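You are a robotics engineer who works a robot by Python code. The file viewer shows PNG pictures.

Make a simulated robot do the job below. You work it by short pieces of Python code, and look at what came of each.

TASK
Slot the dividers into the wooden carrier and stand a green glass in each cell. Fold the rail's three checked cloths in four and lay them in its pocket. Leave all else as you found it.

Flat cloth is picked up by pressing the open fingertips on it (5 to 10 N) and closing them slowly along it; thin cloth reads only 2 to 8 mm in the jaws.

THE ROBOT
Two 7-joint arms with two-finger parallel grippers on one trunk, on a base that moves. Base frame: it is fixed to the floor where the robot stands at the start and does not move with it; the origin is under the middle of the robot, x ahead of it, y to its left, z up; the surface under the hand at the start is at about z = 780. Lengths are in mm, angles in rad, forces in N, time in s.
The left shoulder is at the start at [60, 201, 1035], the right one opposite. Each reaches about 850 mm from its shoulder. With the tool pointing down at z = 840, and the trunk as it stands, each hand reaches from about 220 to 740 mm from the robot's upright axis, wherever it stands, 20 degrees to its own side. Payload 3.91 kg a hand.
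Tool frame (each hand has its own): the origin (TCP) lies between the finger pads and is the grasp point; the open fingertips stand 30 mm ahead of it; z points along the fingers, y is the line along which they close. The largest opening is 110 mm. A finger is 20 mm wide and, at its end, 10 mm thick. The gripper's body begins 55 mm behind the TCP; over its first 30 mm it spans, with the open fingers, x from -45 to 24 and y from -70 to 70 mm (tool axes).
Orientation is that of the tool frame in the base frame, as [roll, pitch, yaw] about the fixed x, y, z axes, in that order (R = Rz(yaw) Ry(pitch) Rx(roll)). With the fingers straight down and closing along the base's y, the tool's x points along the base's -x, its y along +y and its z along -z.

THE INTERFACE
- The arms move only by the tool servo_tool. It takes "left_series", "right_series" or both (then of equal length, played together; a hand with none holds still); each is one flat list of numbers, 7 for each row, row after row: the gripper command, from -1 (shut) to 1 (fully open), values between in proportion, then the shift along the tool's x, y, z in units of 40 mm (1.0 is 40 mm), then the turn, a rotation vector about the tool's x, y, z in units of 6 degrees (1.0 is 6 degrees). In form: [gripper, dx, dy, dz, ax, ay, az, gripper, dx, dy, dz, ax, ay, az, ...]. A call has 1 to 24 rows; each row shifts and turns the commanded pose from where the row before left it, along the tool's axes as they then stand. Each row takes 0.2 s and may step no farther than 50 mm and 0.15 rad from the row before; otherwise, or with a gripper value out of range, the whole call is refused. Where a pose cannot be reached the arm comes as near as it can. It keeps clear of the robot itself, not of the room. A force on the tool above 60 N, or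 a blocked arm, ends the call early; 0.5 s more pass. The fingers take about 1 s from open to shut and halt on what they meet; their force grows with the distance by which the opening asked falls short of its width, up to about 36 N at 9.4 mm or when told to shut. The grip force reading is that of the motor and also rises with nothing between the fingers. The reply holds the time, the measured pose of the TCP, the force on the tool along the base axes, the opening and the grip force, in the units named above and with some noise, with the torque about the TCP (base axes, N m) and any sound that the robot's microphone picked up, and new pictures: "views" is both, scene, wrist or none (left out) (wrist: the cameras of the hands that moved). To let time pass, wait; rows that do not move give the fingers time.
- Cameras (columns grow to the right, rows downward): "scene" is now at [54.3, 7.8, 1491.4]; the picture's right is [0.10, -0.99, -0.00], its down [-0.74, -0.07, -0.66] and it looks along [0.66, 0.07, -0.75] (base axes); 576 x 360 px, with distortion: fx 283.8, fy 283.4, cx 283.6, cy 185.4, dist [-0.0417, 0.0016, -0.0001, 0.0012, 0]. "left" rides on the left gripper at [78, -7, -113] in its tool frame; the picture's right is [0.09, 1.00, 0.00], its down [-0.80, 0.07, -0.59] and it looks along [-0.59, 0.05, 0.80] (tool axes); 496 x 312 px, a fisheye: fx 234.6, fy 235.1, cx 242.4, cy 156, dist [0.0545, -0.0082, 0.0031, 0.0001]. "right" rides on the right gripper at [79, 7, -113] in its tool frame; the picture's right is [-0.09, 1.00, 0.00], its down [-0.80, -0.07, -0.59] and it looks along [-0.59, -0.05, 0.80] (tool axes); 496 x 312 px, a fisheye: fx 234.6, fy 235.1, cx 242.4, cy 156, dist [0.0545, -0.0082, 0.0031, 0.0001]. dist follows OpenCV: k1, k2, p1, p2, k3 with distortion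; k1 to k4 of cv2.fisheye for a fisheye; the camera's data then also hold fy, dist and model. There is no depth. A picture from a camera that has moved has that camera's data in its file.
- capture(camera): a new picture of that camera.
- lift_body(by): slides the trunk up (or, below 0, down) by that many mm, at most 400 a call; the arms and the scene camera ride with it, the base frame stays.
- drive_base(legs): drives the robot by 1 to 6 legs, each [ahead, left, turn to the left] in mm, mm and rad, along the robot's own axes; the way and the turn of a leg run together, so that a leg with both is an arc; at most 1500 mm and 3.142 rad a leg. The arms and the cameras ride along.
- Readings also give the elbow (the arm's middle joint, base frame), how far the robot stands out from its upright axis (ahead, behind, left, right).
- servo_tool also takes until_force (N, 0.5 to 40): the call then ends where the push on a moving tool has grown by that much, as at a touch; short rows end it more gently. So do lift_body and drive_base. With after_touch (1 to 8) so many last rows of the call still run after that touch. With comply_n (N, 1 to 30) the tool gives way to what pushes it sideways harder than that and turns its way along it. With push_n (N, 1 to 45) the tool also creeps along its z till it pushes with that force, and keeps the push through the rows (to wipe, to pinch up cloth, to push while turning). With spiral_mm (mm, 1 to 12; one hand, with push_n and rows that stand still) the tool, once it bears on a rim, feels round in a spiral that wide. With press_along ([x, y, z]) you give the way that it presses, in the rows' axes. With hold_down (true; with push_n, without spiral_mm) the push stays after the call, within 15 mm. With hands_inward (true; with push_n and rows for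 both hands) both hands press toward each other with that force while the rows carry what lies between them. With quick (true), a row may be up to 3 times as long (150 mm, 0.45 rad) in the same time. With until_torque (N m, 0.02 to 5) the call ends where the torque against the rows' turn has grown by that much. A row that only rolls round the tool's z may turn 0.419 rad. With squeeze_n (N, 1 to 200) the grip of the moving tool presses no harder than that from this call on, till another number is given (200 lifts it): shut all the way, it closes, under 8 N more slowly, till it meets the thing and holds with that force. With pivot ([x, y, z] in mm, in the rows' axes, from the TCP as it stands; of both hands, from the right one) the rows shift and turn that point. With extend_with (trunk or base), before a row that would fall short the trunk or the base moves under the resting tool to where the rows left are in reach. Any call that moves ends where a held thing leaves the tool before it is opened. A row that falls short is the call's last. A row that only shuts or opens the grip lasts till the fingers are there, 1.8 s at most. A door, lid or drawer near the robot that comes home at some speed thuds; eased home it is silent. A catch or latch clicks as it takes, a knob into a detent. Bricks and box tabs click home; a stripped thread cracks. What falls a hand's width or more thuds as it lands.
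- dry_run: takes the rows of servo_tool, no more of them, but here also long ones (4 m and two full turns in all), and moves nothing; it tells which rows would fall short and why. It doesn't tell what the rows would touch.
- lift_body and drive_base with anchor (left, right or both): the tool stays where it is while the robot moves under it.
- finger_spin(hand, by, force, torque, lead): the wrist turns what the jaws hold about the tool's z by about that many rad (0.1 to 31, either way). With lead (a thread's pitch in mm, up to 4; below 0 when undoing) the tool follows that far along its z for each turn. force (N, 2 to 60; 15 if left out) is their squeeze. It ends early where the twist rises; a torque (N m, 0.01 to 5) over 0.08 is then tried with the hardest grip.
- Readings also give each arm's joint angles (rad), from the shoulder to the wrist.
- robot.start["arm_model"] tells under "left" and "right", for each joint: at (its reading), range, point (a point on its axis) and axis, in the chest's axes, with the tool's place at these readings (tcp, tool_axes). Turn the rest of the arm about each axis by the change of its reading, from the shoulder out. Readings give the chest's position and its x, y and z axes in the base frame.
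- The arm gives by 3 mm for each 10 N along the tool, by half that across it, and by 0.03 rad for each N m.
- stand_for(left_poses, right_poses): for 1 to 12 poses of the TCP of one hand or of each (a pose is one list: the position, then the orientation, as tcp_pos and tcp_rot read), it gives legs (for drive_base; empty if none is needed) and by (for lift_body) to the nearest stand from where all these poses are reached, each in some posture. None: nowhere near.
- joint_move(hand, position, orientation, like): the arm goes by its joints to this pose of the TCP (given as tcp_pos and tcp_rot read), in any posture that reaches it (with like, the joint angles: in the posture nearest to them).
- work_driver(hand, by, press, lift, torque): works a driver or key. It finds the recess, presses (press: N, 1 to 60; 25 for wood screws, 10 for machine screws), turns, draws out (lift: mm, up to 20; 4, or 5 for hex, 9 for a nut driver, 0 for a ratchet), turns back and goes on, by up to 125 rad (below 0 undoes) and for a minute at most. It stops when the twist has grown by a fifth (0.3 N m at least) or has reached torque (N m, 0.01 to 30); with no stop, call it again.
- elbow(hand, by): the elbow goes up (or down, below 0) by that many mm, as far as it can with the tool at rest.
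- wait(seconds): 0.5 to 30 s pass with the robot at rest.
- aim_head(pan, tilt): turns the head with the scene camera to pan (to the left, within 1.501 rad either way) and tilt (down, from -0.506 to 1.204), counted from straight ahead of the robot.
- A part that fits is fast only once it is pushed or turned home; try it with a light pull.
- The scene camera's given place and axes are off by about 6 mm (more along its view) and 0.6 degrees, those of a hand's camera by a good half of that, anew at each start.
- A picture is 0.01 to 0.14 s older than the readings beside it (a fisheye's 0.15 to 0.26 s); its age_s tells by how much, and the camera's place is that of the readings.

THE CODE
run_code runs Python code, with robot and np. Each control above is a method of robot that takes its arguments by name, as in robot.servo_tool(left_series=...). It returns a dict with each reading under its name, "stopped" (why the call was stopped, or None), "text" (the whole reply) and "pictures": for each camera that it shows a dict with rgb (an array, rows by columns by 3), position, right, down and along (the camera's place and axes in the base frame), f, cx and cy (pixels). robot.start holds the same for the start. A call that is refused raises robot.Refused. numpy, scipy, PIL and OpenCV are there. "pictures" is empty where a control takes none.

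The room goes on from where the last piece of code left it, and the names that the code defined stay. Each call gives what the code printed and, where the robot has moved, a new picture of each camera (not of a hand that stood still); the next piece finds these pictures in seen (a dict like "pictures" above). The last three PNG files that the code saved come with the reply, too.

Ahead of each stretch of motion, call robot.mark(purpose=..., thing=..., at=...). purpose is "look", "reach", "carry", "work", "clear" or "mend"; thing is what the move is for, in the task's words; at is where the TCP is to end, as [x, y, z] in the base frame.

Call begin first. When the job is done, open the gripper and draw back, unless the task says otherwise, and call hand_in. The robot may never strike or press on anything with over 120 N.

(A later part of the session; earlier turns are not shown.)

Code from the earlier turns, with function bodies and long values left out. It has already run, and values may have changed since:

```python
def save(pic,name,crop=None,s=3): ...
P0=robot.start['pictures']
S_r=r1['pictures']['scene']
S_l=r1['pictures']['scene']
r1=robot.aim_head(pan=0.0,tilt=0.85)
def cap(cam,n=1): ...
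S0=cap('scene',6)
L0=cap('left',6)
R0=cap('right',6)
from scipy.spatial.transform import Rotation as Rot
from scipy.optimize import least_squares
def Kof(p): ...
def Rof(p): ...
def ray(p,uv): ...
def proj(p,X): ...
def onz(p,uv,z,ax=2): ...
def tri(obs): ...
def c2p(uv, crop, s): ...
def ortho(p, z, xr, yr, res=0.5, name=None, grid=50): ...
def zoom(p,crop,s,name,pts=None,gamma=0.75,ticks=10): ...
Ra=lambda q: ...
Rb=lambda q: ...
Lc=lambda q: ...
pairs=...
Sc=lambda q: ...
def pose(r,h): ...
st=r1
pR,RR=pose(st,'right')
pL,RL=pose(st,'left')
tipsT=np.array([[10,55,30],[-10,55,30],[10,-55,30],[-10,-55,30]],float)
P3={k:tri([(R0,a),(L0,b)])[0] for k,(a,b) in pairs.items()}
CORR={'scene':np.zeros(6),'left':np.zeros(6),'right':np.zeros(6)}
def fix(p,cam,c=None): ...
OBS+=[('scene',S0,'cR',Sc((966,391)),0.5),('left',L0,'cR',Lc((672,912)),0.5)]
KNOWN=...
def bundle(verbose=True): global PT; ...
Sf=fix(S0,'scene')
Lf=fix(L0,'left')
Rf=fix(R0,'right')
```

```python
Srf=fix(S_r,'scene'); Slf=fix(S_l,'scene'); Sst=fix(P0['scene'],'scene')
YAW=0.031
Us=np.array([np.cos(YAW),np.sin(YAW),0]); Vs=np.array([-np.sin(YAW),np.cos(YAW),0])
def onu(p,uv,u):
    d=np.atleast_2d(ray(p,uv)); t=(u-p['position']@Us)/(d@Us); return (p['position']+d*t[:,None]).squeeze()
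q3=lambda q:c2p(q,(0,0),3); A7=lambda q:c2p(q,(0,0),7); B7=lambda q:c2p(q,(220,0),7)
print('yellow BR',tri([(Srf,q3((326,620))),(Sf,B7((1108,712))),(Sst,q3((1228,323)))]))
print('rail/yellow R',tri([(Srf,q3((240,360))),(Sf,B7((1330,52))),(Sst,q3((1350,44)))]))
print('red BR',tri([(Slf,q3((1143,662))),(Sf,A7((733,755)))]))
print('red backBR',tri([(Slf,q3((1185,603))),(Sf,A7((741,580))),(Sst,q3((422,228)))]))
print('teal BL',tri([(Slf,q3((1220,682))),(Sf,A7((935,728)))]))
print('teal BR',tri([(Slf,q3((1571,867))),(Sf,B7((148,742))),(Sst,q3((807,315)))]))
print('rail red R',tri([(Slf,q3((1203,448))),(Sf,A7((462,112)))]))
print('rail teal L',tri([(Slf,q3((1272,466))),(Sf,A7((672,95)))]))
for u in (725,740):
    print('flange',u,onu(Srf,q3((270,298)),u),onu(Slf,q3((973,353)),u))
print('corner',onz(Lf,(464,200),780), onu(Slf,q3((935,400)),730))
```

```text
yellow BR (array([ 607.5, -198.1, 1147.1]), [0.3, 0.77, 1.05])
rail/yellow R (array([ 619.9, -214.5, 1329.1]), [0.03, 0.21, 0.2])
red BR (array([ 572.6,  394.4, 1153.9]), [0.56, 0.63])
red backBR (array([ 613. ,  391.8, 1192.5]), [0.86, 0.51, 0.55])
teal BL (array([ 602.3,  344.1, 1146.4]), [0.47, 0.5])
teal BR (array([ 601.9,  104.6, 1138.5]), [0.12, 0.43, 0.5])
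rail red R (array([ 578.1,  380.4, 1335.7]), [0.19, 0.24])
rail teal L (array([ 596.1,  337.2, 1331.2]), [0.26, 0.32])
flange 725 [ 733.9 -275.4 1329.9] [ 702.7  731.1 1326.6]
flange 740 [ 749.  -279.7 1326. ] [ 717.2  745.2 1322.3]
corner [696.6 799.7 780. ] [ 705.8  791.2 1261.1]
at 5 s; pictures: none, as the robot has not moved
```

```python
from scipy.spatial.transform import Slerp
DOWN=np.diag([-1.,1,-1])
def Rz(a): return Rot.from_rotvec([0,0,a]).as_matrix()
def Ry(a): return Rot.from_rotvec([0,a,0]).as_matrix()
def Rx(a): return Rot.from_rotvec([a,0,0]).as_matrix()
def ori(yaw=0,tilt=0,spin=0): # tilt>0: fingers lean forward along heading yaw; spin about vertical before tilt
    return Rz(yaw)@Ry(-tilt)@Rz(spin)@DOWN
ST={'r':st}; GW={'left':110.,'right':110.}; CMD={}
def cur(h):
    return CMD[h] if h in CMD else pose(ST['r'],h)
def dense(p0,R0,w0,wps,blend):
    P=[np.array(p0,float)];Rs=[R0];W=[w0]
    for w in wps:
        P.append(np.array(w[0],float)); Rs.append(w[1] if len(w)>1 and w[1] is not None else Rs[-1]); W.append(w[2] if len(w)>2 and w[2] is not None else W[-1])
    n=len(P)-1
    L=[max(np.linalg.norm(P[i+1]-P[i]),330*Rot.from_matrix(Rs[i].T@Rs[i+1]).magnitude(),1e-3) for i in range(n)]
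    S=np.r_[0,np.cumsum(L)]; s=np.linspace(0,S[-1],max(400,int(S[-1])*2))
    Pd=np.stack([np.interp(s,S,[p[k] for p in P]) for k in range(3)],1)
    for i in range(1,n):
        b=min(blend if np.isscalar(blend) else blend[i-1],L[i-1]*0.5,L[i]*0.5)
        if b<=0: continue
        m=(s>S[i]-b)&(s<S[i]+b); t=((s[m]-S[i]+b)/(2*b))[:,None]
        A=P[i]+(P[i-1]-P[i])*b/L[i-1]; B=P[i]+(P[i+1]-P[i])*b/L[i]
        Pd[m]=(1-t)**2*A+2*t*(1-t)*P[i]+t**2*B
    sl=Slerp(S,Rot.from_matrix(np.array(Rs)))
    return s,Pd,sl,S,W
def profile(n,ramp=2.0):
    k=np.arange(n)+0.5; v=np.minimum(1,np.minimum((k+0.3)/ramp,(n-k+0.1)/(ramp+0.5))); return np.cumsum(v)/v.sum()
def nrows(L,v):
    n=1
    while np.diff(np.r_[0,profile(n)]).max()*L>v*0.2: n+=1
    return n
def plan(spec,v=200,blend=30,n=None,hold=0):
    D={h:dense(*cur(h),GW[h],w,blend) for h,w in spec.items()}
    if n is None: n=max(nrows(d[0][-1],v) for d in D.values())
    out={}
    for h,(s,Pd,sl,S,W) in D.items():
        seq=[]
        for f in profile(n):
            x=min(f*S[-1],S[-1]); i=min(max(np.searchsorted(S,x-1e-6),1),len(W)-1)
            seq.append((np.array([np.interp(x,s,Pd[:,k]) for k in range(3)]),sl([x]).as_matrix()[0],W[i]))
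        out[h]=seq+[seq[-1]]*hold
    return out
def torows(h,seq):
    p,R=cur(h); rows=[]
    for q,Q,w in seq:
        rows+=[float(np.clip(w/55-1,-1,1))]+list(R.T@(q-p)/40)+list(Rot.from_matrix(R.T@Q).as_rotvec()/np.radians(6)); p,R=q,Q
    return [float(x) for x in rows]
def brief(r,hs=('left','right')):
    for h in hs:
        print(h,'pos',np.array(r[h+'_tcp_pos']),'rot',np.round(r[h+'_tcp_rot'],3).tolist(),'F',r[h+'_contact_force'],'T',r[h+'_ft_torque'],'w',r[h+'_gripper_width'],'gf',r[h+'_gripper_force'])
    ex=[l for l in r['text'].split('\n') if not any(l.startswith(k) for k in ('left_','right_','trunk','robot x','stands','chest','head','time_s'))]
    print('t',r['time_s'],'stopped',r['stopped'],ex)
def play(seqs,views='none',quiet=False,**kw):
    n=len(next(iter(seqs.values()))); nch=int(np.ceil(n/24)); edges=np.linspace(0,n,nch+1).round().astype(int)
    for a,b in zip(edges[:-1],edges[1:]):
        args={h+'_series':torows(h,s[a:b]) for h,s in seqs.items()}
        if views!='none' and b==n: args['views']=views
        r=robot.servo_tool(**args,**kw); ST['r']=r
        for h,s in seqs.items():
            GW[h]=s[b-1][2]
        if r['stopped']: break
    if not quiet: brief(r,list(seqs))
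    return r
def go(left=None,right=None,v=200,blend=30,n=None,hold=0,**kw):
    spec={h:w for h,w in (('left',left),('right',right)) if w is not None}
    return play(plan(spec,v,blend,n,hold),**kw)
def dry(left=None,right=None,v=220,blend=30,start=None):
    spec={h:w for h,w in (('left',left),('right',right)) if w is not None}
    seqs=plan(spec,v,blend)
    n=len(next(iter(seqs.values()))); idx=np.unique(np.linspace(0,n-1,min(n,24)).round().astype(int))
    r=robot.dry_run(**{h+'_series':torows(h,[s[i] for i in idx]) for h,s in seqs.items()}); print(r['text']); return r
print('long near top',onz(Rf,Ra((538,117)),836),'far',onz(Rf,Ra((630,1060)),836))
print('tab',onz(Rf,[Ra((593,600)),Ra((615,830))],871))
gl=onz(Sf,[(168,198.5)],872);print(gl)
T25=np.radians(25)
wl=[([470,335,935],ori(0,T25),80)]; wr=[([433,-209,925],ori(YAW),30)]
dry(left=wl,right=wr)
```

```text
long near top [ 321.7 -212.8  836. ] far [ 548.7 -205.3  836. ]
tab [[ 406.  -210.   871. ]
 [ 456.2 -208.2  871. ]]
[550.5 335.9 872. ]
every row is in reach
at 5 s; pictures: scene
```

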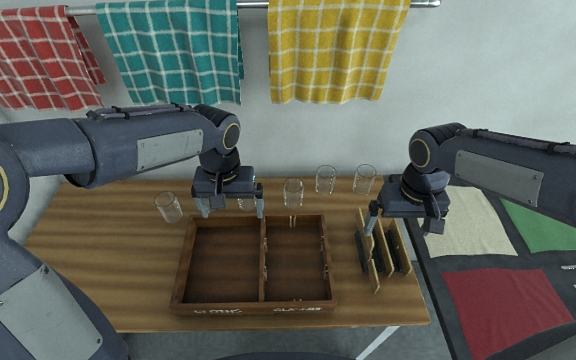

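```python
robot.mark(purpose="reach",thing="long divider",at=[433,-209,925])
wl=[([515,345,945],ori(0,T25),80)]
r=go(left=wl,right=wr,v=200,hold=1)
R1=cap('right',5); L1=cap('left',5); S1=cap('scene',5); st1=r
zoom(R1,(120,0,370,200),6,'a.png'); zoom(L1,(100,0,400,210),5,'b.png'); zoom(S1,(140,140,430,330),6,'c.png',gamma=0.7)
```

```text
left pos [514.7 345.9 945.4] rot [-3.142, 0.436, -3.14] F [0.2, 0.1, 0.1] T [-0.02, 0.02, 0.0] w 80.1 gf 0.1
right pos [ 431.8 -208.8  925.4] rot [3.14, 0.0, -3.115] F [-0.3, -0.2, 0.0] T [0.03, -0.04, 0.0] w 30.0 gf 0.0
t 8.1 stopped None ["left joints allow a turn about the tool's z of: [3.316, -4.189]", "right joints allow a turn about the tool's z of: [4.014, -3.665]"]
at 8 s; pictures: scene, right, left, a.png, b.png, c.png
```

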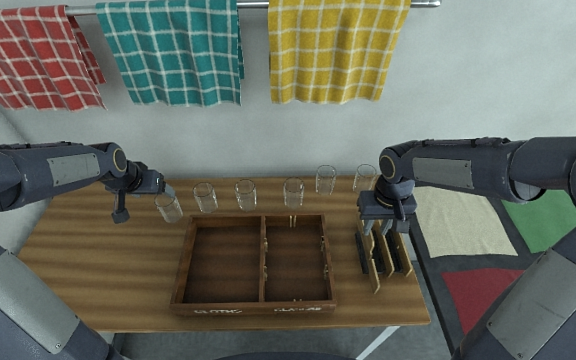

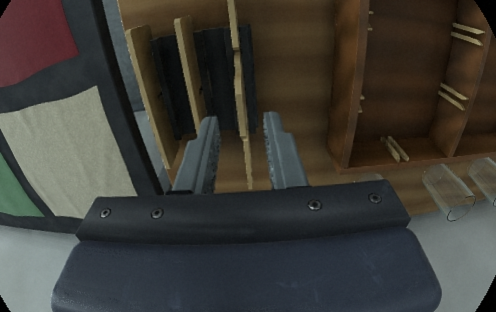

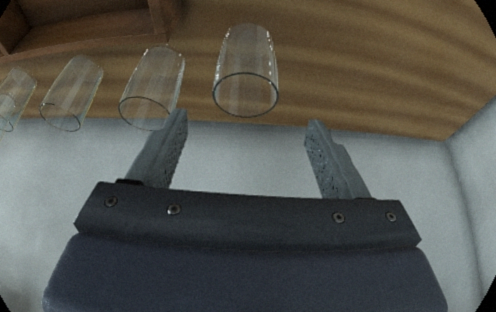

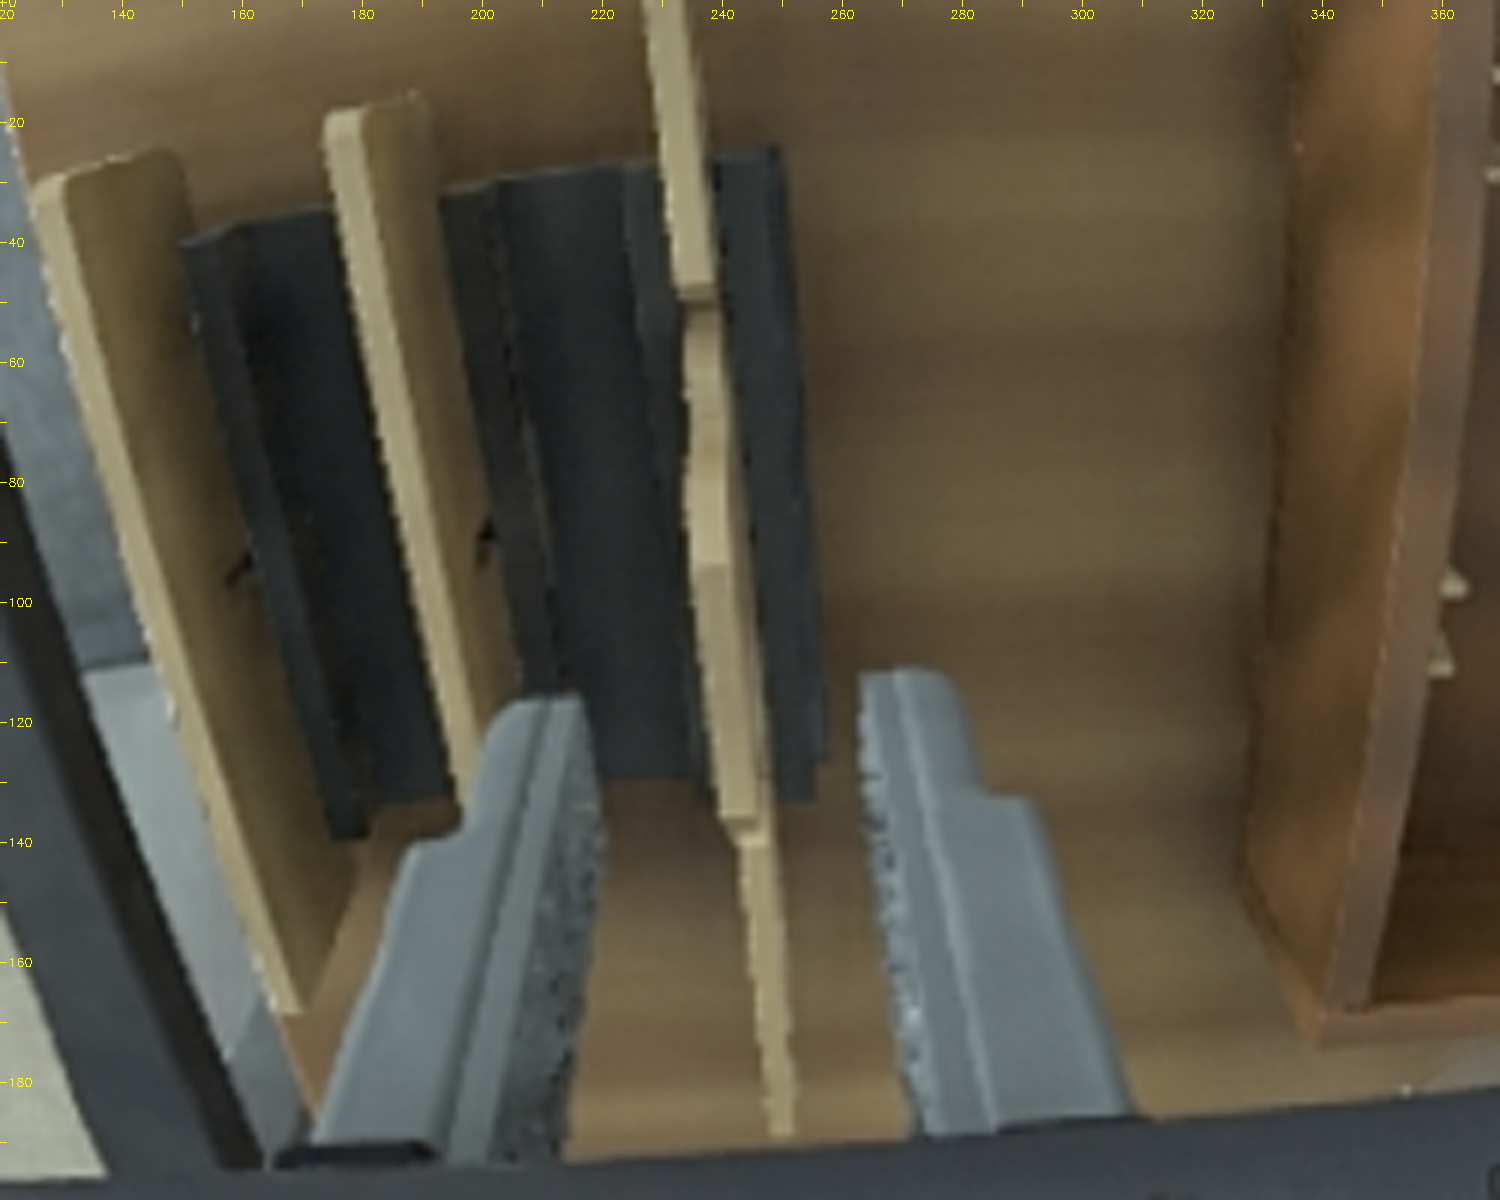

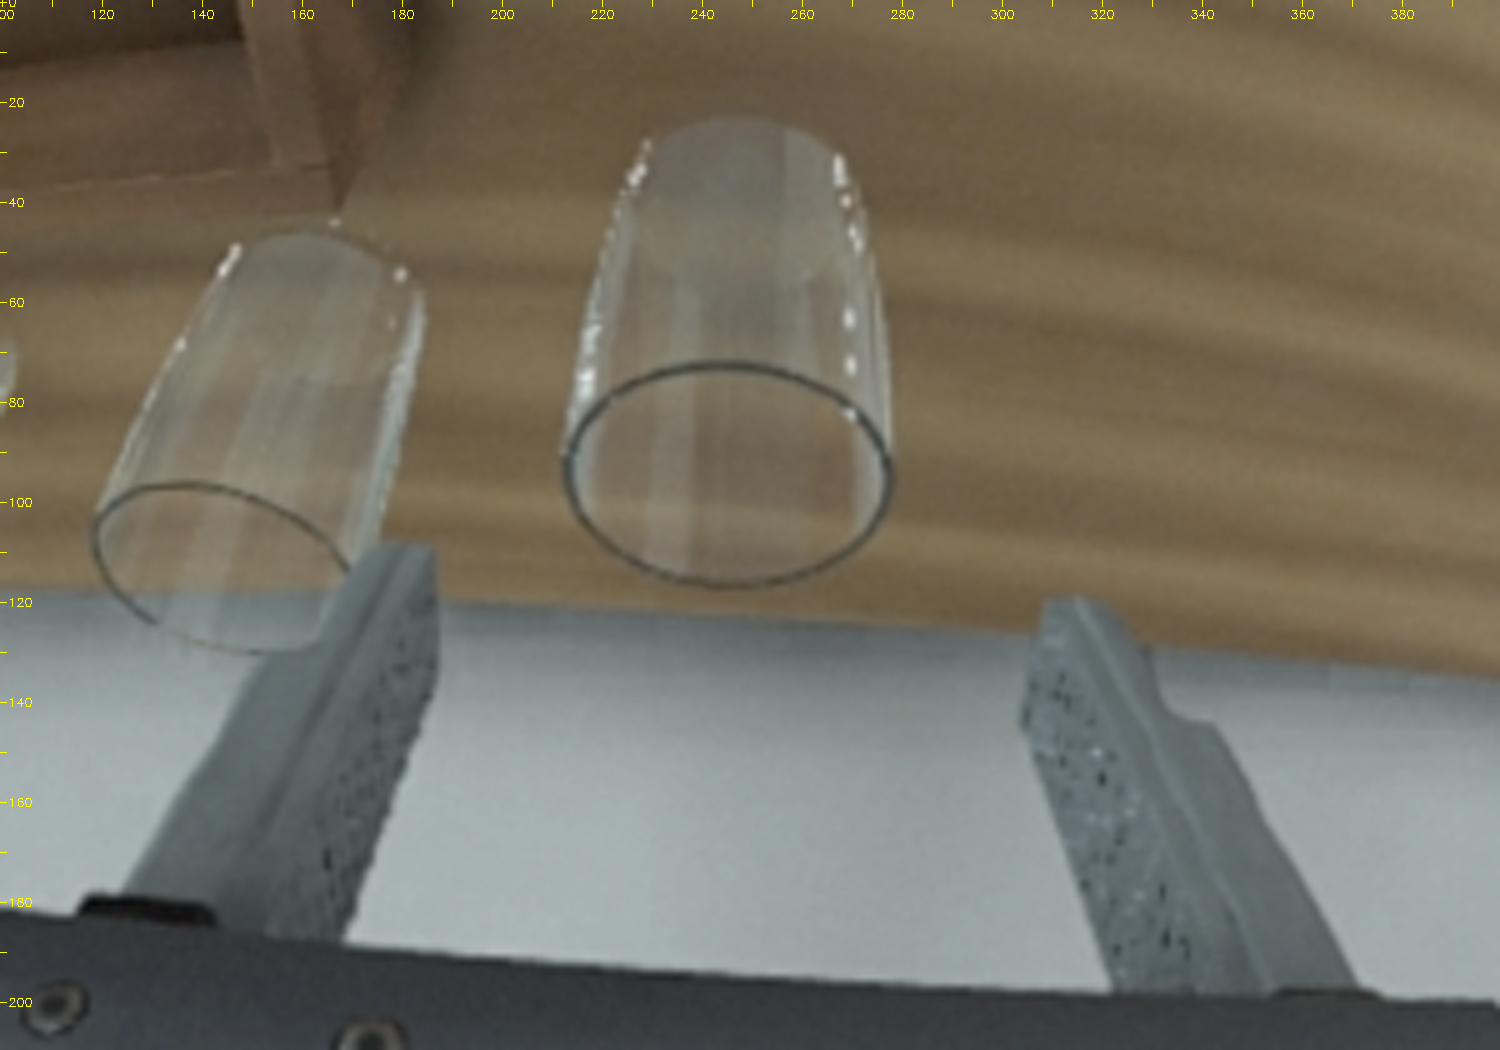

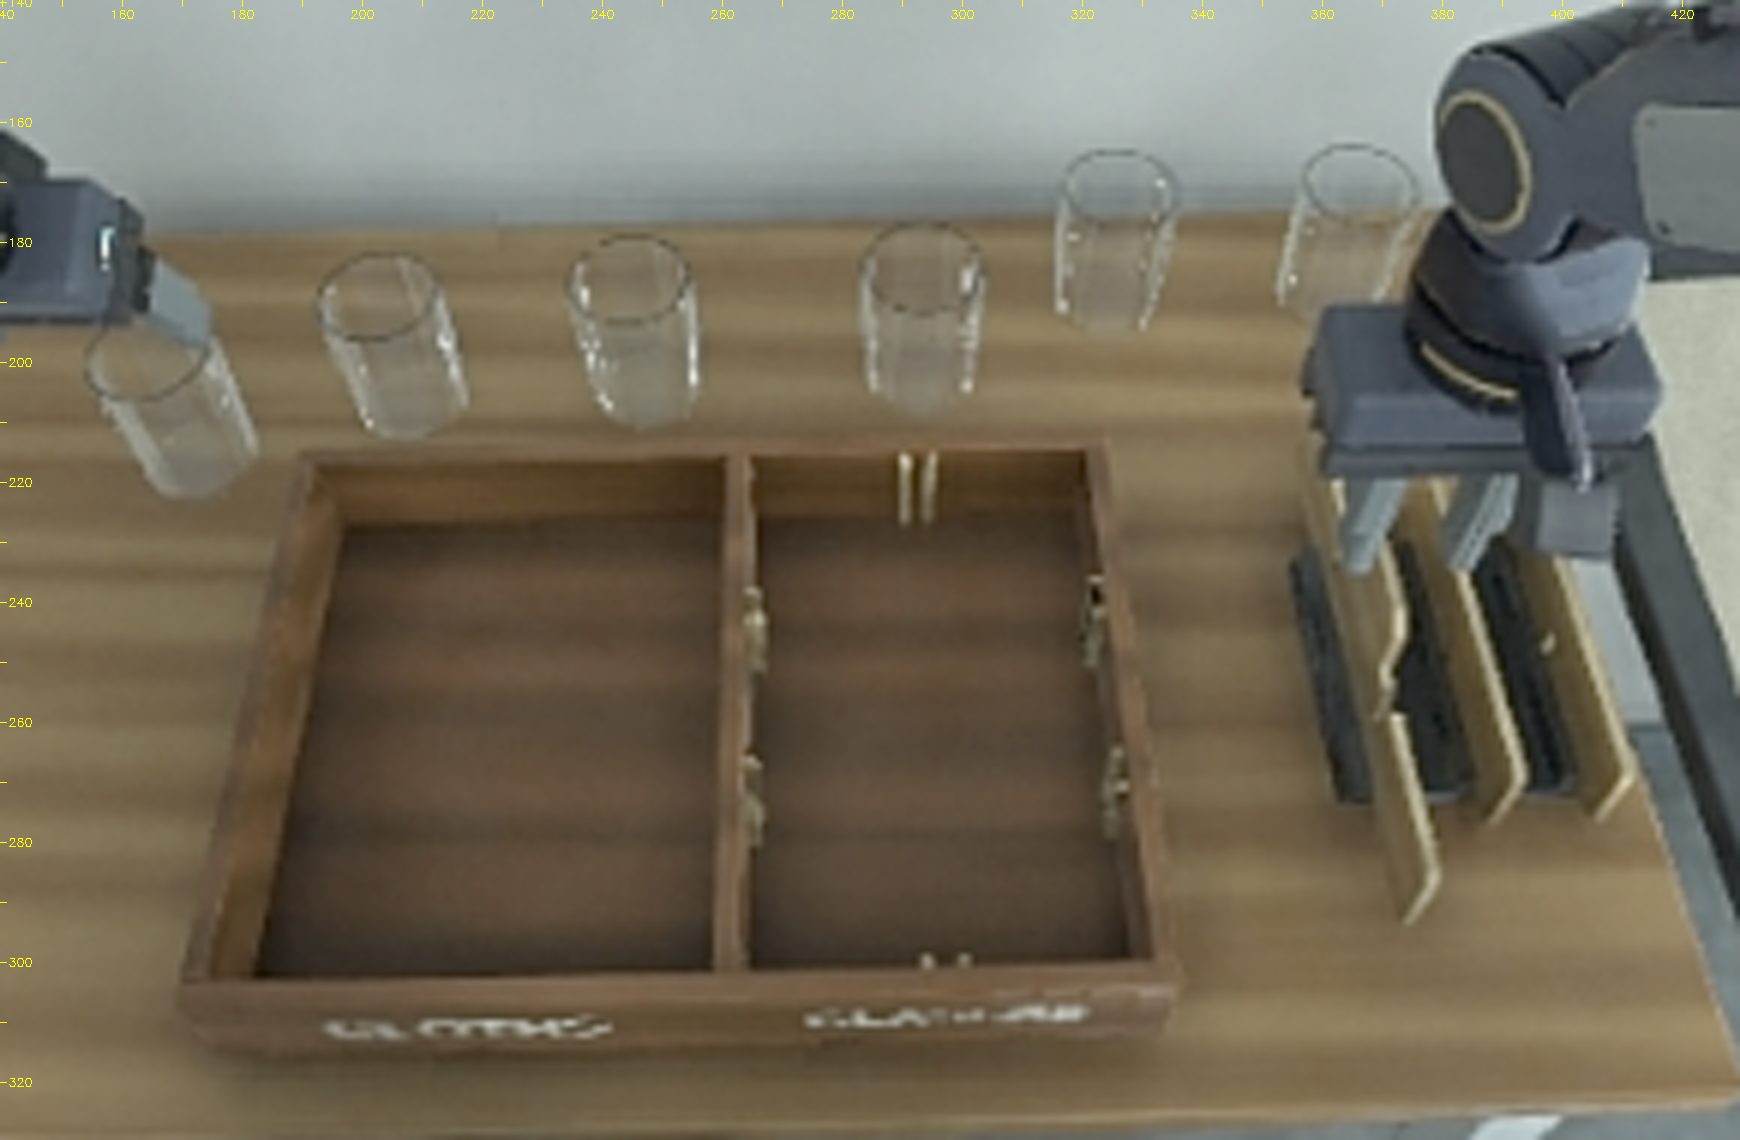

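```python
def cap(cam,n=1):
    ps=[robot.capture(camera=cam)['pictures'][cam] for _ in range(n)]
    p=dict(ps[-1]); p['rgb']=np.clip(np.mean([q['rgb'].astype(float) for q in ps],0)+0.5,0,255).astype(np.uint8)
    for k in ('position','right','down','along'): p[k]=np.mean([q[k] for q in ps],0)
    p['sd']=(np.std([q['position'] for q in ps],0).round(2).tolist(),np.std([q['along'] for q in ps],0).round(4).tolist())
    return p
R1=cap('right',6); print(R1['sd'])
R1f=fix(R1,'right')
zoom(R1,(340,0,496,190),7,'a.png',pts=proj(R1f,np.array(list(PT.values()))))
zoom(R1,(120,0,300,200),6,'b.png',pts=proj(R1f,np.array(list(PT.values()))))
```

```text
([0.0, 0.0, 0.0], [0.0, 0.0, 0.0])
at 8 s; pictures: a.png, b.png
```

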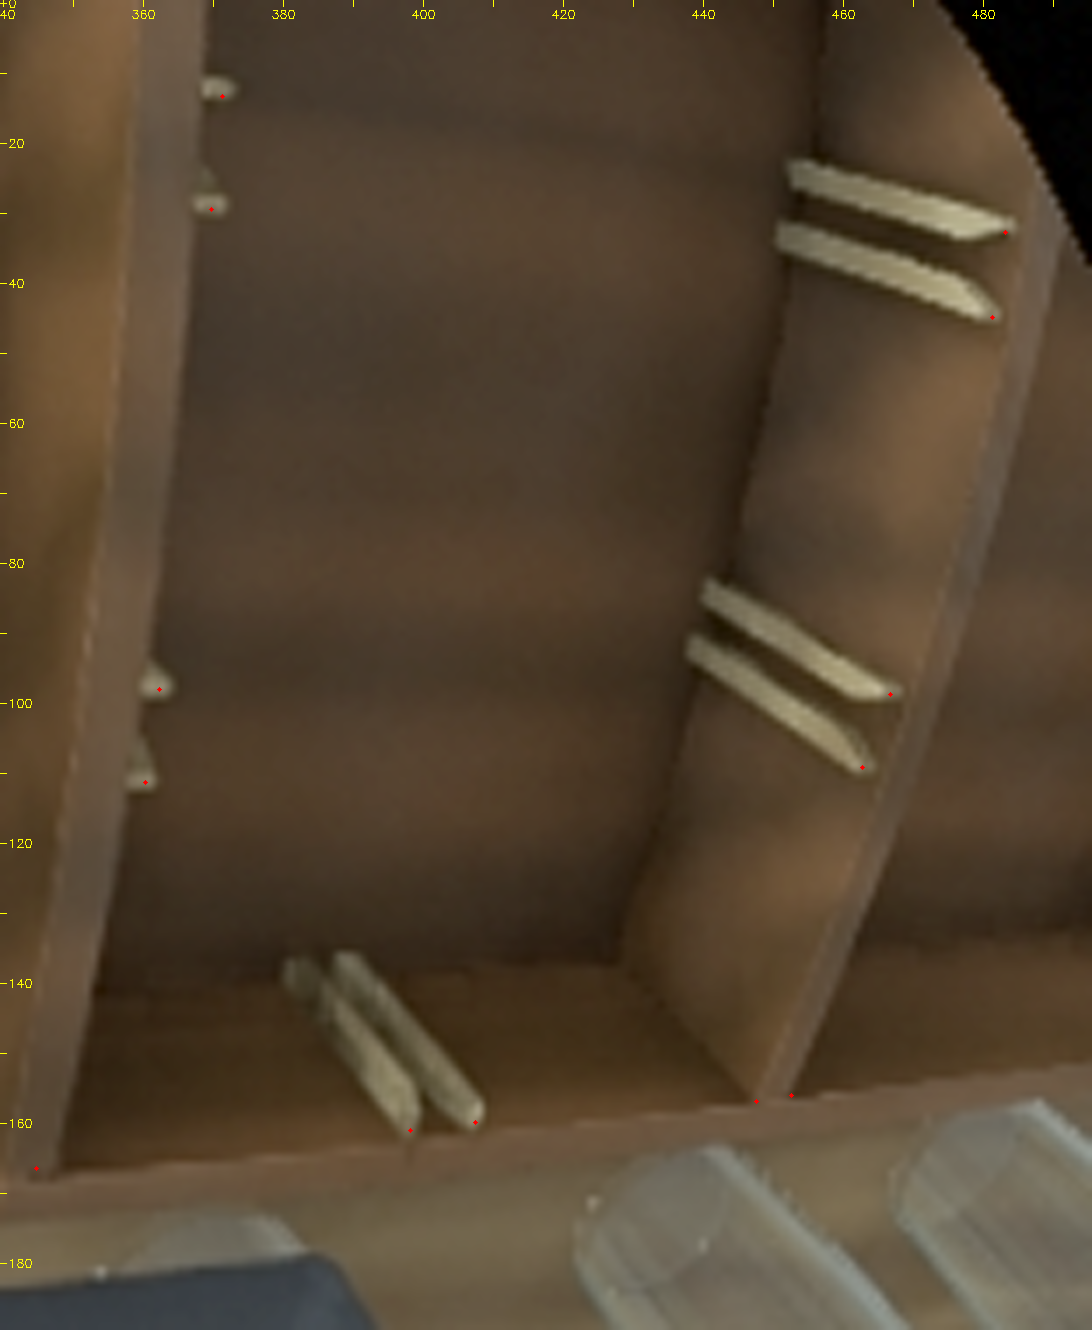

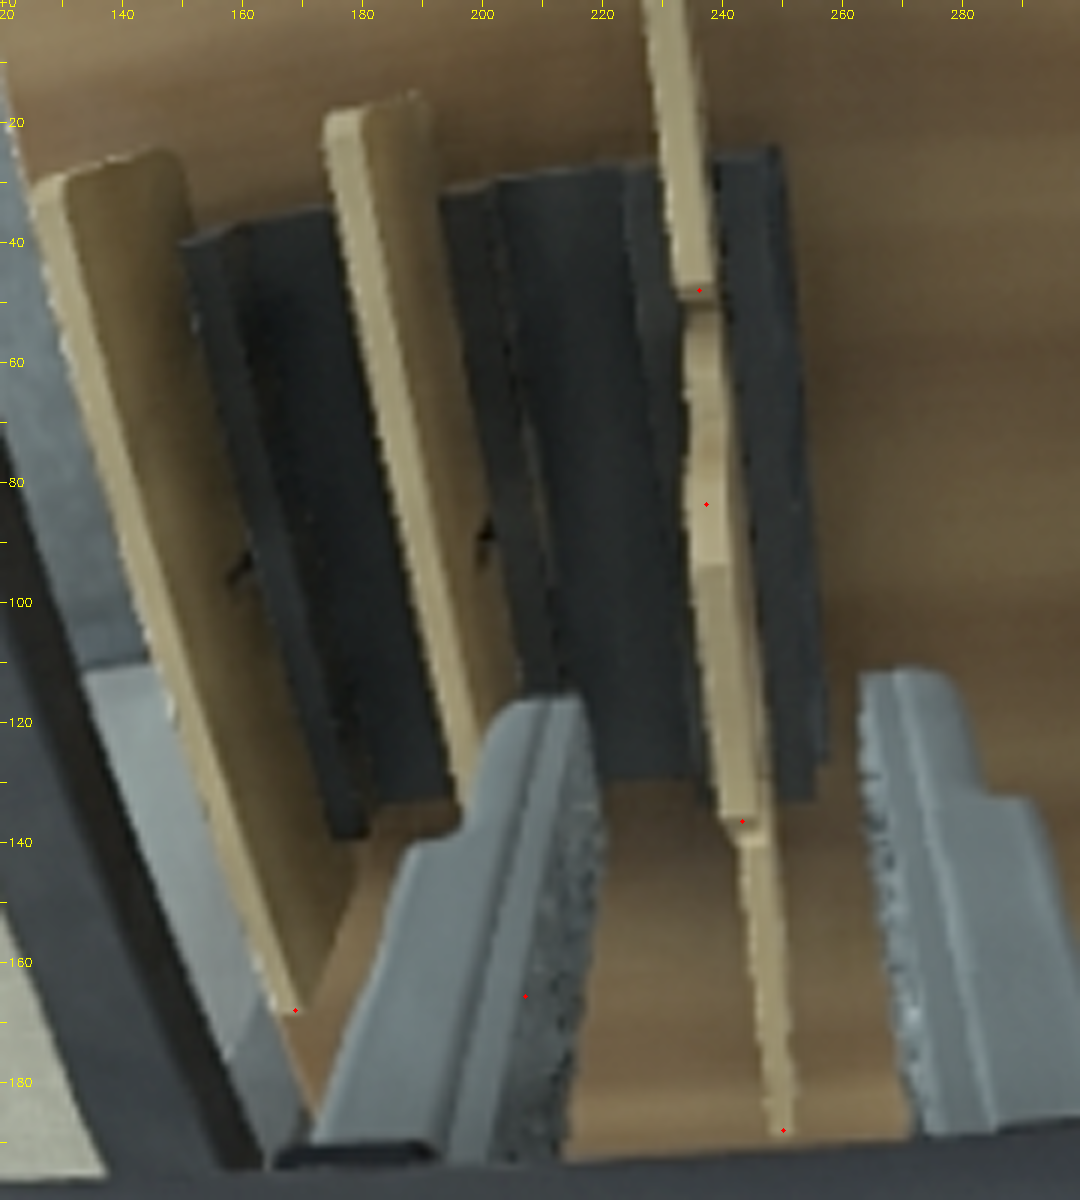

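```python
Za=lambda q:c2p(q,(340,0),7); Zb=lambda q:c2p(q,(120,0),6)
for k,q in {'gR1':(220,91),'gR2':(211,206),'gR3':(160,690),'gR4':(142,782),'gM1':(1006,226),'gM2':(991,315),'gM3':(892,691),'gM4':(865,767),'gB1':(477,1118),'gB2':(411,1128),'cmid_g':(760,1102),'cmid_c':(793,1097),'cR':(57,1175)}.items():
    OBS.append(('right',R1,k,Za(q),0.5))
for k,q in {'slotn':(696,286),'tabf':(740,820),'Lfar':(783,1133),'s2far':(287,1010),'s1near':(343,135),'s2near':(50,200),'tabn2':(710,563)}.items():
    OBS.append(('right',R1,k,Zb(q),0.6))
OBS+=[('right',R0,'s1near',Ra((332,343)),1.0),('right',R0,'s2near',Ra((110,383)),1.0),('right',R0,'tabn2',Ra((593,600)),0.6)]
OBS[:]=[o for o in OBS if o[2]!='tabn']
pR1,RR1=pose(st1,'right'); pL1,RL1=pose(st1,'left')
KNOWN+=[('right',R1,pR1,RR1,1,1,15,Zb((861,674))),('right',R1,pR1,RR1,-1,1,15,Zb((583,694)))]
Z5=lambda q:c2p(q,(100,0),5)
KNOWN+=[('left',L1,pL1,RL1,-1,1,40,Z5((433,545))),('left',L1,pL1,RL1,1,1,40,Z5((1045,598))),('left',L1,pL1,RL1,1,-1,40,Z5((1020,720)))]
OBS+=[('left',L1,'cLo',Z5((338,225)),1.0),('scene',S0,'cLo',Sc((182,393)),0.7),('right',R0,'cLo',Rb((1088,866)),1.0)]
bundle()
Rf=fix(R0,'right');R1f=fix(R1,'right');Sf=fix(S0,'scene')
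print('long near',onz(Rf,[Ra((538,117)),Ra((536,86))],836))
gR=(PT['gR1']+PT['gR2'])/2,(PT['gR3']+PT['gR4'])/2; gM=(PT['gM1']+PT['gM2'])/2,(PT['gM3']+PT['gM4'])/2
print('cross near',gR[0],gM[0],'far',gR[1],gM[1],'centre',(gR[0]+gR[1]+gM[0]+gM[1])/4)
print('yaw',[(gR[i][0]-gM[i][0])/(gM[i][1]-gR[i][1]) for i in (0,1)],(gR[1][1]-gR[0][1])/81,(gM[1][1]-gM[0][1])/81)
print('front guides',onz(Sf,[Sc((807,899)),Sc((843,898))],839))
print('floor',tri([(R1f,Za((622,963))),(fix(L0,'left'),Lc((1365,810)))]),tri([(R1f,Za((622,963))),(Rf,Rb((580,808)))]),onz(R1f,Za((622,963)),788))
```

```text
{'scene': array([-3.1, -0.4,  3.4,  3.2, -8.1, -1.3]), 'left': array([-2.2, -0.9,  3.1, -1.8, -8. , -2.1]), 'right': array([ 0.8, -0.2,  0.2,  4.1, -0.3, -1.6])} dh 1.213759968803523 rms 0.9701687903541497 max 11.81105140905937
Lfar [ 547.6 -205.6  837.1]
cLo [519.  273.  840.9]
cR [520.3 -92.  840.7]
cmid_c [514.2  73.3 841.6]
cmid_g [514.4  62.8 842.2]
gB1 [515.2  -8.7 840.5]
gB2 [517.7 -21.3 838.6]
gM1 [351.5  54.9 838.5]
gM2 [365.3  55.7 839. ]
gM3 [431.   58.  838.7]
gM4 [445.3  58.1 838.4]
gR1 [356.4 -94.5 838.8]
gR2 [370.7 -94.3 838.7]
gR3 [436.4 -91.7 838.8]
gR4 [450.8 -91.5 838.8]
s1far [ 510.  -251.5  837.9]
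s1near [ 361.6 -256.5  838. ]
s2far [ 511.9 -297.6  836.4]
s2near [ 363.1 -300.8  839.1]
slotn [ 388.  -210.5  837.6]
tabf [ 453.1 -208.5  873.6]
tabn2 [ 425.8 -210.7  846.1]
long near [[ 321.8 -212.8  836. ]
 [ 316.  -212.7  836. ]]
cross near [363.6 -94.4 838.8] [358.4  55.3 838.7] far [443.6 -91.6 838.8] [438.2  58.1 838.6] centre [400.9 -18.2 838.7]
yaw [np.float64(0.03454809027818483), np.float64(0.03622971661956975)] 0.03462063448635678 0.03418858607169003
front guides [[285.3 -15.5 839. ]
 [285.8 -29.1 839. ]]
floor (array([509.3,  54.3, 801.3]), [0.22, 0.21]) (array([512.2,  58.9, 797. ]), [0.24, 0.2]) [517.7  68.5 788. ]
at 8 s; pictures: none, as the robot has not moved
```

```python
OBS[:]=[o for o in OBS if o[2] not in('tabn2','cLo')]
bundle(False); print(CORR, PT['Lfar'],PT['slotn'],(PT['gR1']+PT['gR2']+PT['gR3']+PT['gR4']+PT['gM1']+PT['gM2']+PT['gM3']+PT['gM4'])/8)
YAW=0.034
robot.mark(purpose="reach",thing="long divider",at=[434.5,-209.2,858])
r=go(right=[([434.5,-209.2,858],ori(0.032),22)],v=130,hold=1)
```

```text
{'scene': array([-2.6, -0.9,  3.5,  2. , -9.2, -2.7]), 'left': array([-2.3, -0.9,  3.5, -1. , -7.4, -2. ]), 'right': array([ 0.8, -0.1,  0.7,  4.9, -0.1, -2. ])} [ 547.8 -205.6  836.4] [ 388.2 -210.5  837.1] [401.  -18.2 838.2]
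right pos [ 434.6 -208.8  857.8] rot [-3.142, -0.002, -3.107] F [-0.1, 0.0, 0.4] T [0.01, -0.01, 0.01] w 22.1 gf 0.1
t 9.5 stopped None ["right joints allow a turn about the tool's z of: [4.014, -3.84]"]
at 9 s; pictures: scene, right
```

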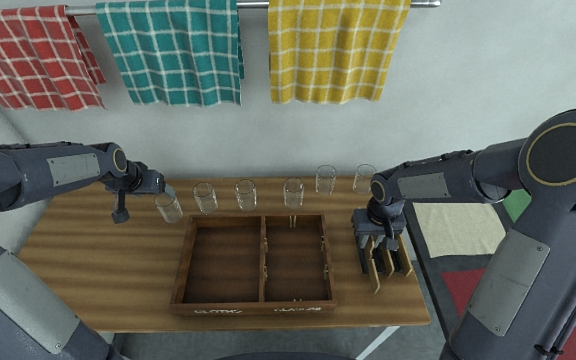

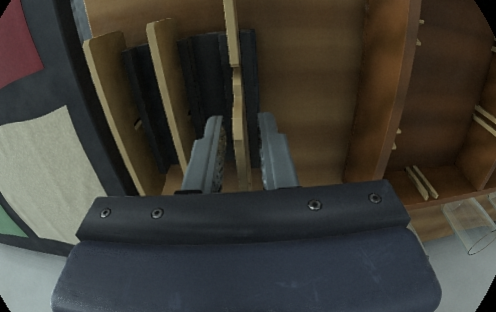

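```python
def grip(h,w,rows=1,**kw):
    g=float(np.clip(w/55-1,-1,1)); r=robot.servo_tool(**{h+'_series':[g,0,0,0,0,0,0]*rows},**kw); ST['r']=r; GW[h]=w; brief(r,[h]); return r
r=grip('right',0)
pg,Rg=pose(r,'right')
if 2<r['right_gripper_width']<9:
    robot.mark(purpose="carry",thing="long divider",at=[401,-18.3,916])
    r=go(right=[([pg[0],pg[1],928],Rg),([401,-18.3,928],ori(YAW)),([401,-18.3,916],None)],v=190,blend=[22,10],hold=1)
    R2=cap('right',5); S2=cap('scene',5); L2=cap('left',4); st2=r
    zoom(R2,(120,0,380,200),6,'a.png',pts=proj(fix(R2,'right'),np.array(list(PT.values())))); zoom(S2,(240,180,350,320),9,'b.png',gamma=0.7)
```

```text
right pos [ 434.4 -208.6  858.2] rot [-3.142, 0.007, -3.107] F [-0.1, -0.1, 0.1] T [0.01, -0.03, 0.0] w 4.5 gf 36.4
t 10.2 stopped None ["right joints allow a turn about the tool's z of: [4.014, -3.84]"]
right pos [401.2 -18.1 914.8] rot [-3.138, -0.004, -3.108] F [-0.3, -0.2, -0.6] T [0.02, -0.05, 0.0] w 4.2 gf 35.9
t 12.6 stopped None ["right joints allow a turn about the tool's z of: [3.316, -4.363]"]
at 13 s; pictures: scene, right, a.png, b.png
```

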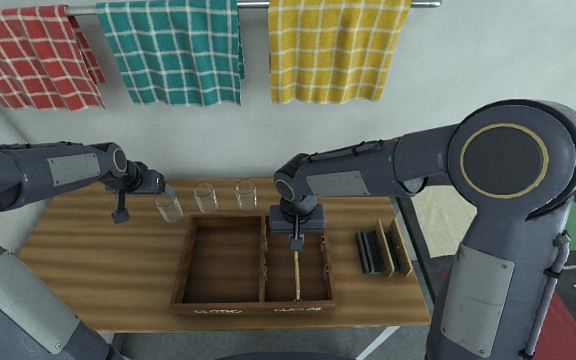

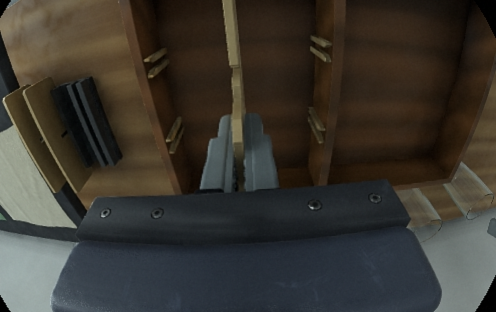

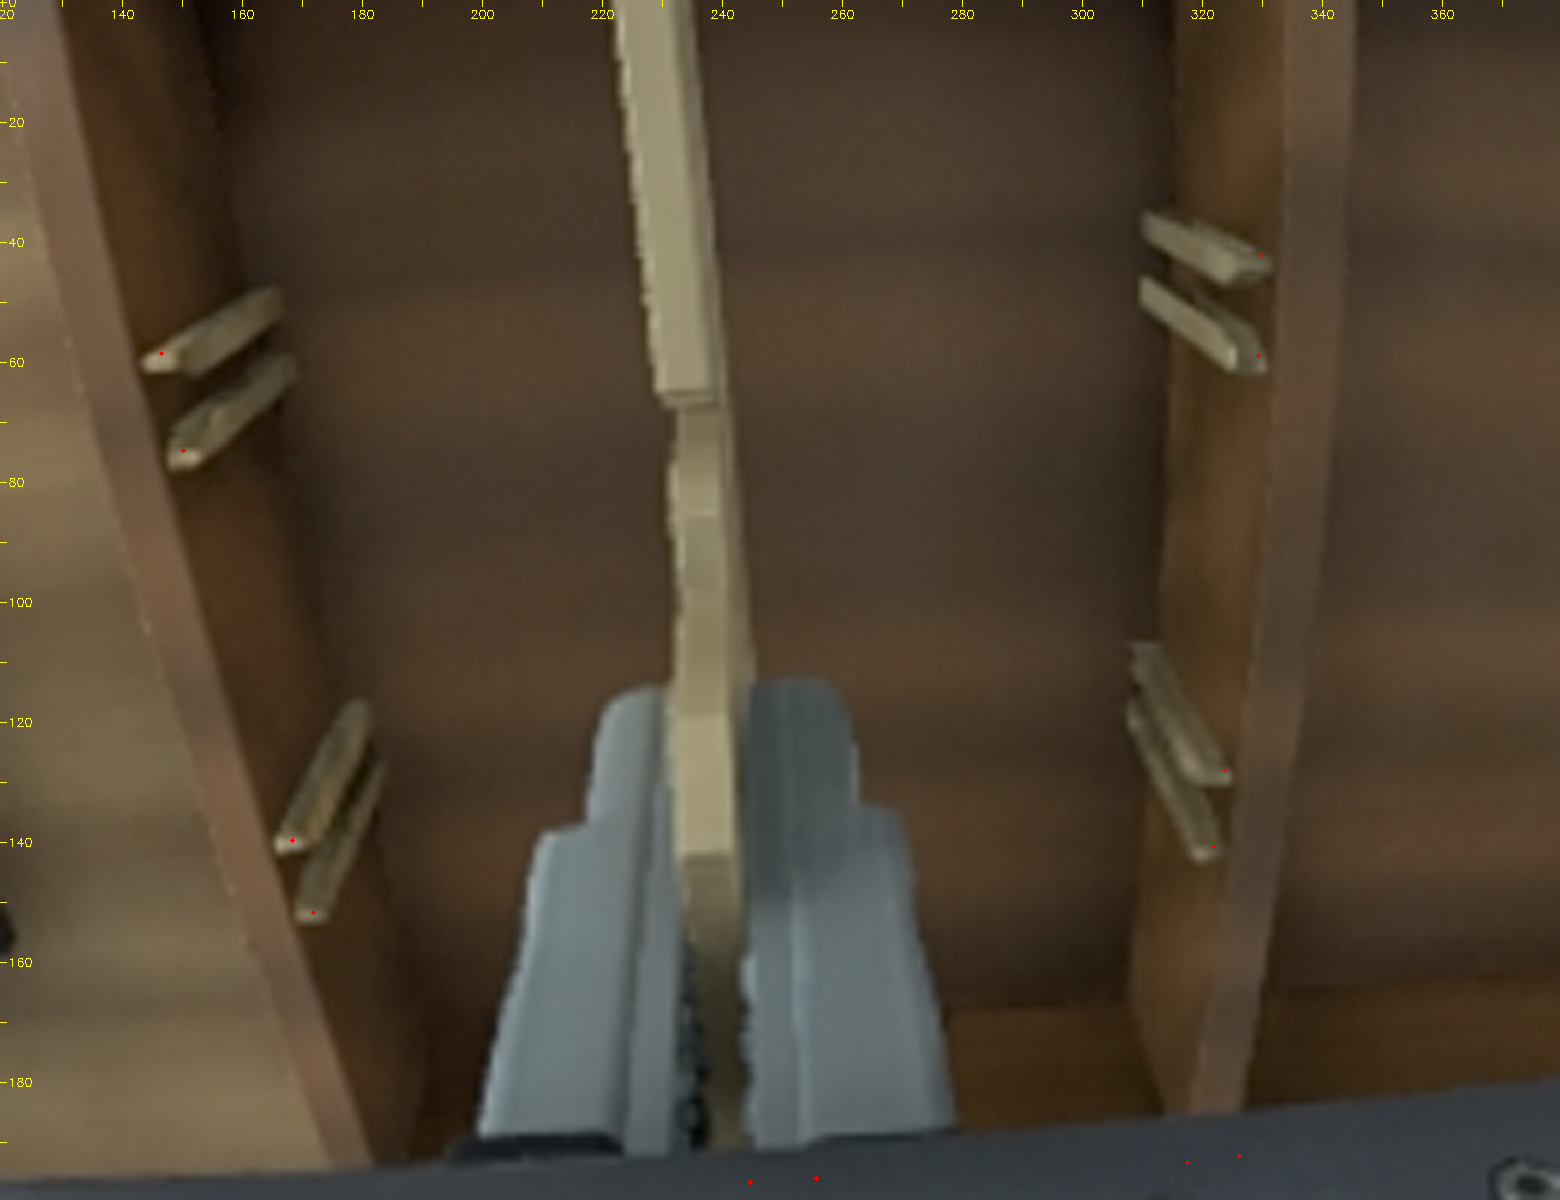

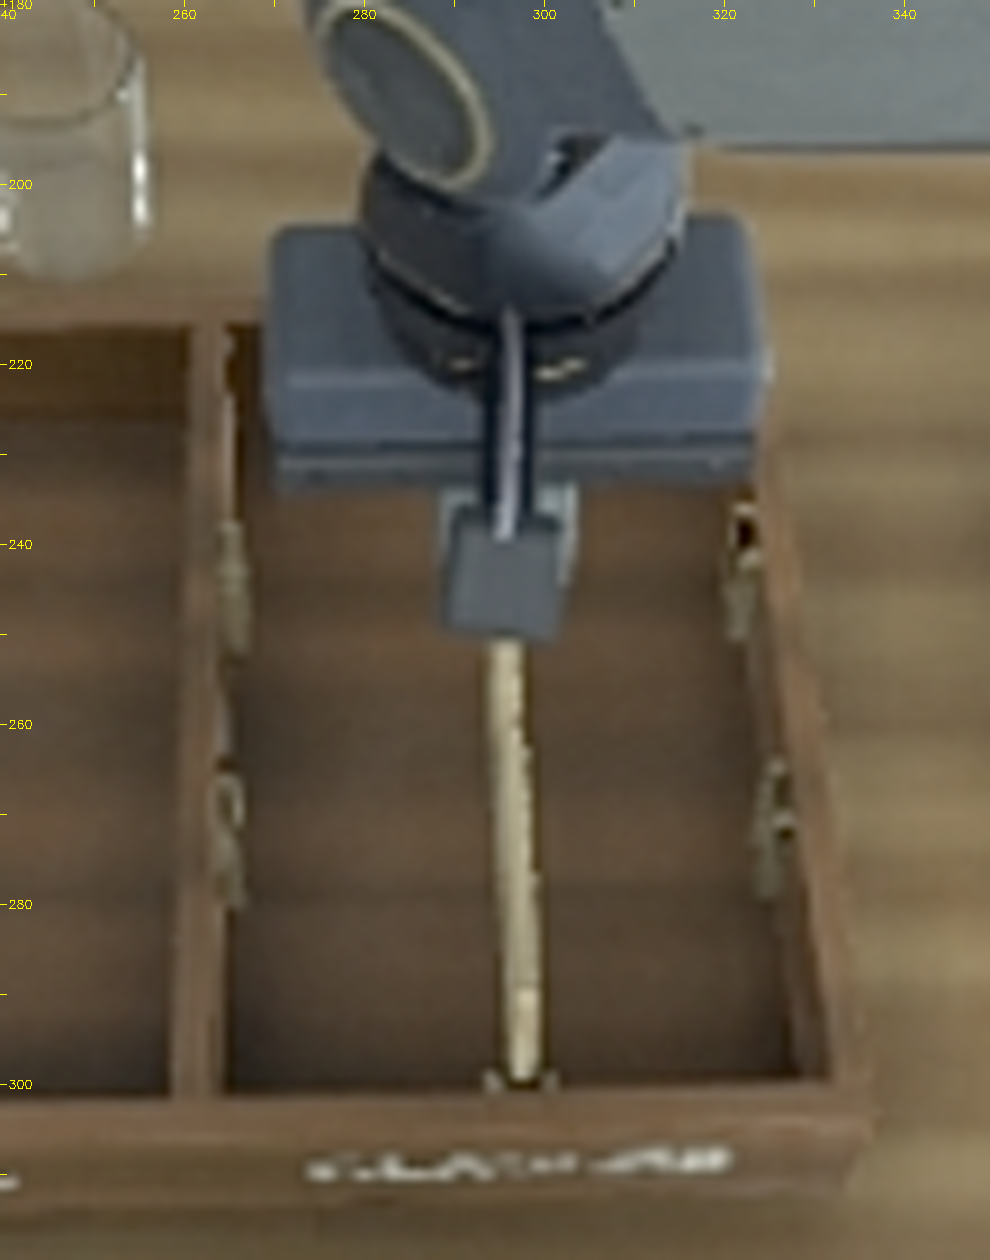

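```python
for k,q in {'gR1':(160,366),'gR2':(183,463),'gR3':(290,846),'gR4':(311,917),'gM1':(1255,268),'gM2':(1251,367),'gM3':(1217,778),'gM4':(1207,854)}.items():
    OBS.append(('right',R2,k,Zb(q),0.5))
bundle(False)
R2f=fix(R2,'right')
G8=['gR1','gR2','gR3','gR4','gM1','gM2','gM3','gM4']
print(CORR); print('centre',np.mean([PT[k] for k in G8],0), 'slotn',PT['slotn'],'Lfar',PT['Lfar'])
print('R2 only',np.mean([onz(R2f,o[3],838.5) for o in OBS if o[1] is R2],0))
print('held slot edge',onz(R2f,Zb((687,392)),PT['slotn'][2]+56.7),'top edge',onz(R2f,Zb((654,2)),PT['slotn'][2]+56.7))
```

```text
{'scene': array([-4.2,  0. ,  4. ,  4.2, -6.2, -1.9]), 'left': array([ -1.5,  -1.6,   3.5,  -6.2, -13.3,  -1.7]), 'right': array([ 1.5, -0.4, -0.3,  3.5, -3.5,  1.9])}
centre [401.5 -18.5 839.5] slotn [ 387.5 -210.2  838.8] Lfar [ 546.8 -206.1  838.3]
R2 only [402.2 -18.7 838.5]
held slot edge [355.  -19.  895.5] top edge [319.  -19.3 895.5]
at 13 s; pictures: none, as the robot has not moved
```

```python
robot.mark(purpose="work",thing="long divider",at=[401.6,-18.5,858])
r=go(right=[([401.6,-18.5,905],ori(YAW)),([401.6,-18.5,854],None)],n=16,blend=3,until_force=6)
```

```text
right pos [400.8 -18.8 858.4] rot [-3.138, 0.004, -3.108] F [-0.2, -0.1, -0.2] T [0.04, -0.01, 0.0] w 4.2 gf 36.3
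t 16.4 stopped stopped in row 16 (right hand): the force on the tool changed by as much as was asked; the commanded pose now lies on the row's line, as far along as the tool got ["right joints allow a turn about the tool's z of: [3.491, -4.363]", "stopped in row 16 (right hand): the force on the tool changed by as much as was asked; the commanded pose now lies on the row's line, as far along as the tool got"]
at 16 s; pictures: scene, right
```

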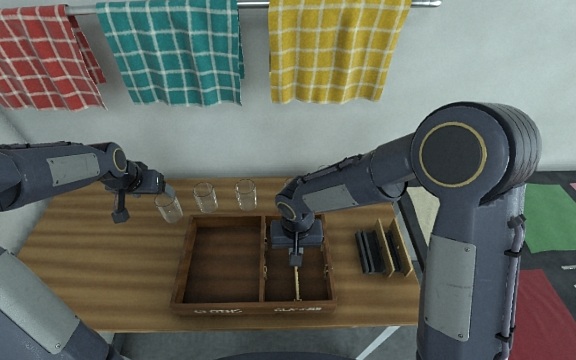

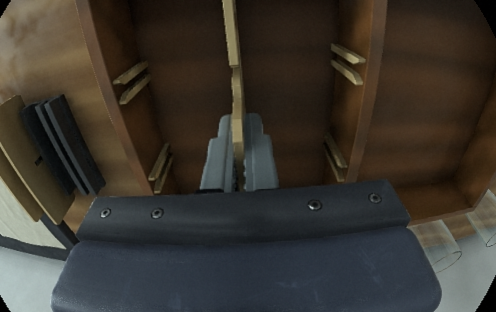

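```python
Us=np.array([np.cos(YAW),np.sin(YAW),0]); Vs=np.array([-np.sin(YAW),np.cos(YAW),0])
c1=(PT['s1near']+PT['s1far'])/2; c2=(PT['s2near']+PT['s2far'])/2
xn=np.mean([PT[k] for k in('gR1','gR2','gM1','gM2')],0); xf=np.mean([PT[k] for k in('gR3','gR4','gM3','gM4')],0)
print(c1,c2,xn,xf,PT['s1far']-PT['s1near'],PT['s2far']-PT['s2near'])
def at(p,z): return np.array([p[0],p[1],z],float)
robot.mark(purpose="clear",thing="long divider",at=[401,-18.6,920])
r=grip('right',22)
p,_=pose(r,'right'); g1=c1+22*Us
robot.mark(purpose="reach",thing="first short divider",at=at(g1,846).tolist())
r=go(right=[(at(p,925),ori(YAW)),(at(g1,915),ori(0.033)),(at(g1,846),None)],v=210,blend=[25,35],hold=1)
R3=cap('right',5); S3=cap('scene',4); st3=r
zoom(R3,(120,0,380,200),6,'a.png',pts=proj(fix(R3,'right'),np.array(list(PT.values())+[c1,c1-[0,0,25]]))); zoom(S3,(240,180,350,320),9,'b.png',gamma=0.7)
```

```text
[ 435.1 -254.   838.7] [ 436.5 -299.   838.5] [361.7 -19.6 839.5] [441.2 -17.3 839.5] [148.1   4.3   1.3] [148.1   2.9  -1.1]
right pos [401.6 -18.4 858.3] rot [-3.136, 0.002, -3.108] F [-0.1, -0.3, -0.2] T [0.03, -0.01, 0.0] w 22.4 gf 0.0
t 17.1 stopped None ["right joints allow a turn about the tool's z of: [3.491, -4.363]"]
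right pos [ 457.4 -254.1  843.5] rot [3.136, -0.002, -3.107] F [-0.3, -0.3, 0.2] T [0.04, -0.04, 0.01] w 22.4 gf 0.1
t 19.7 stopped None ["right joints allow a turn about the tool's z of: [4.014, -3.665]"]
at 20 s; pictures: scene, right, a.png, b.png
```

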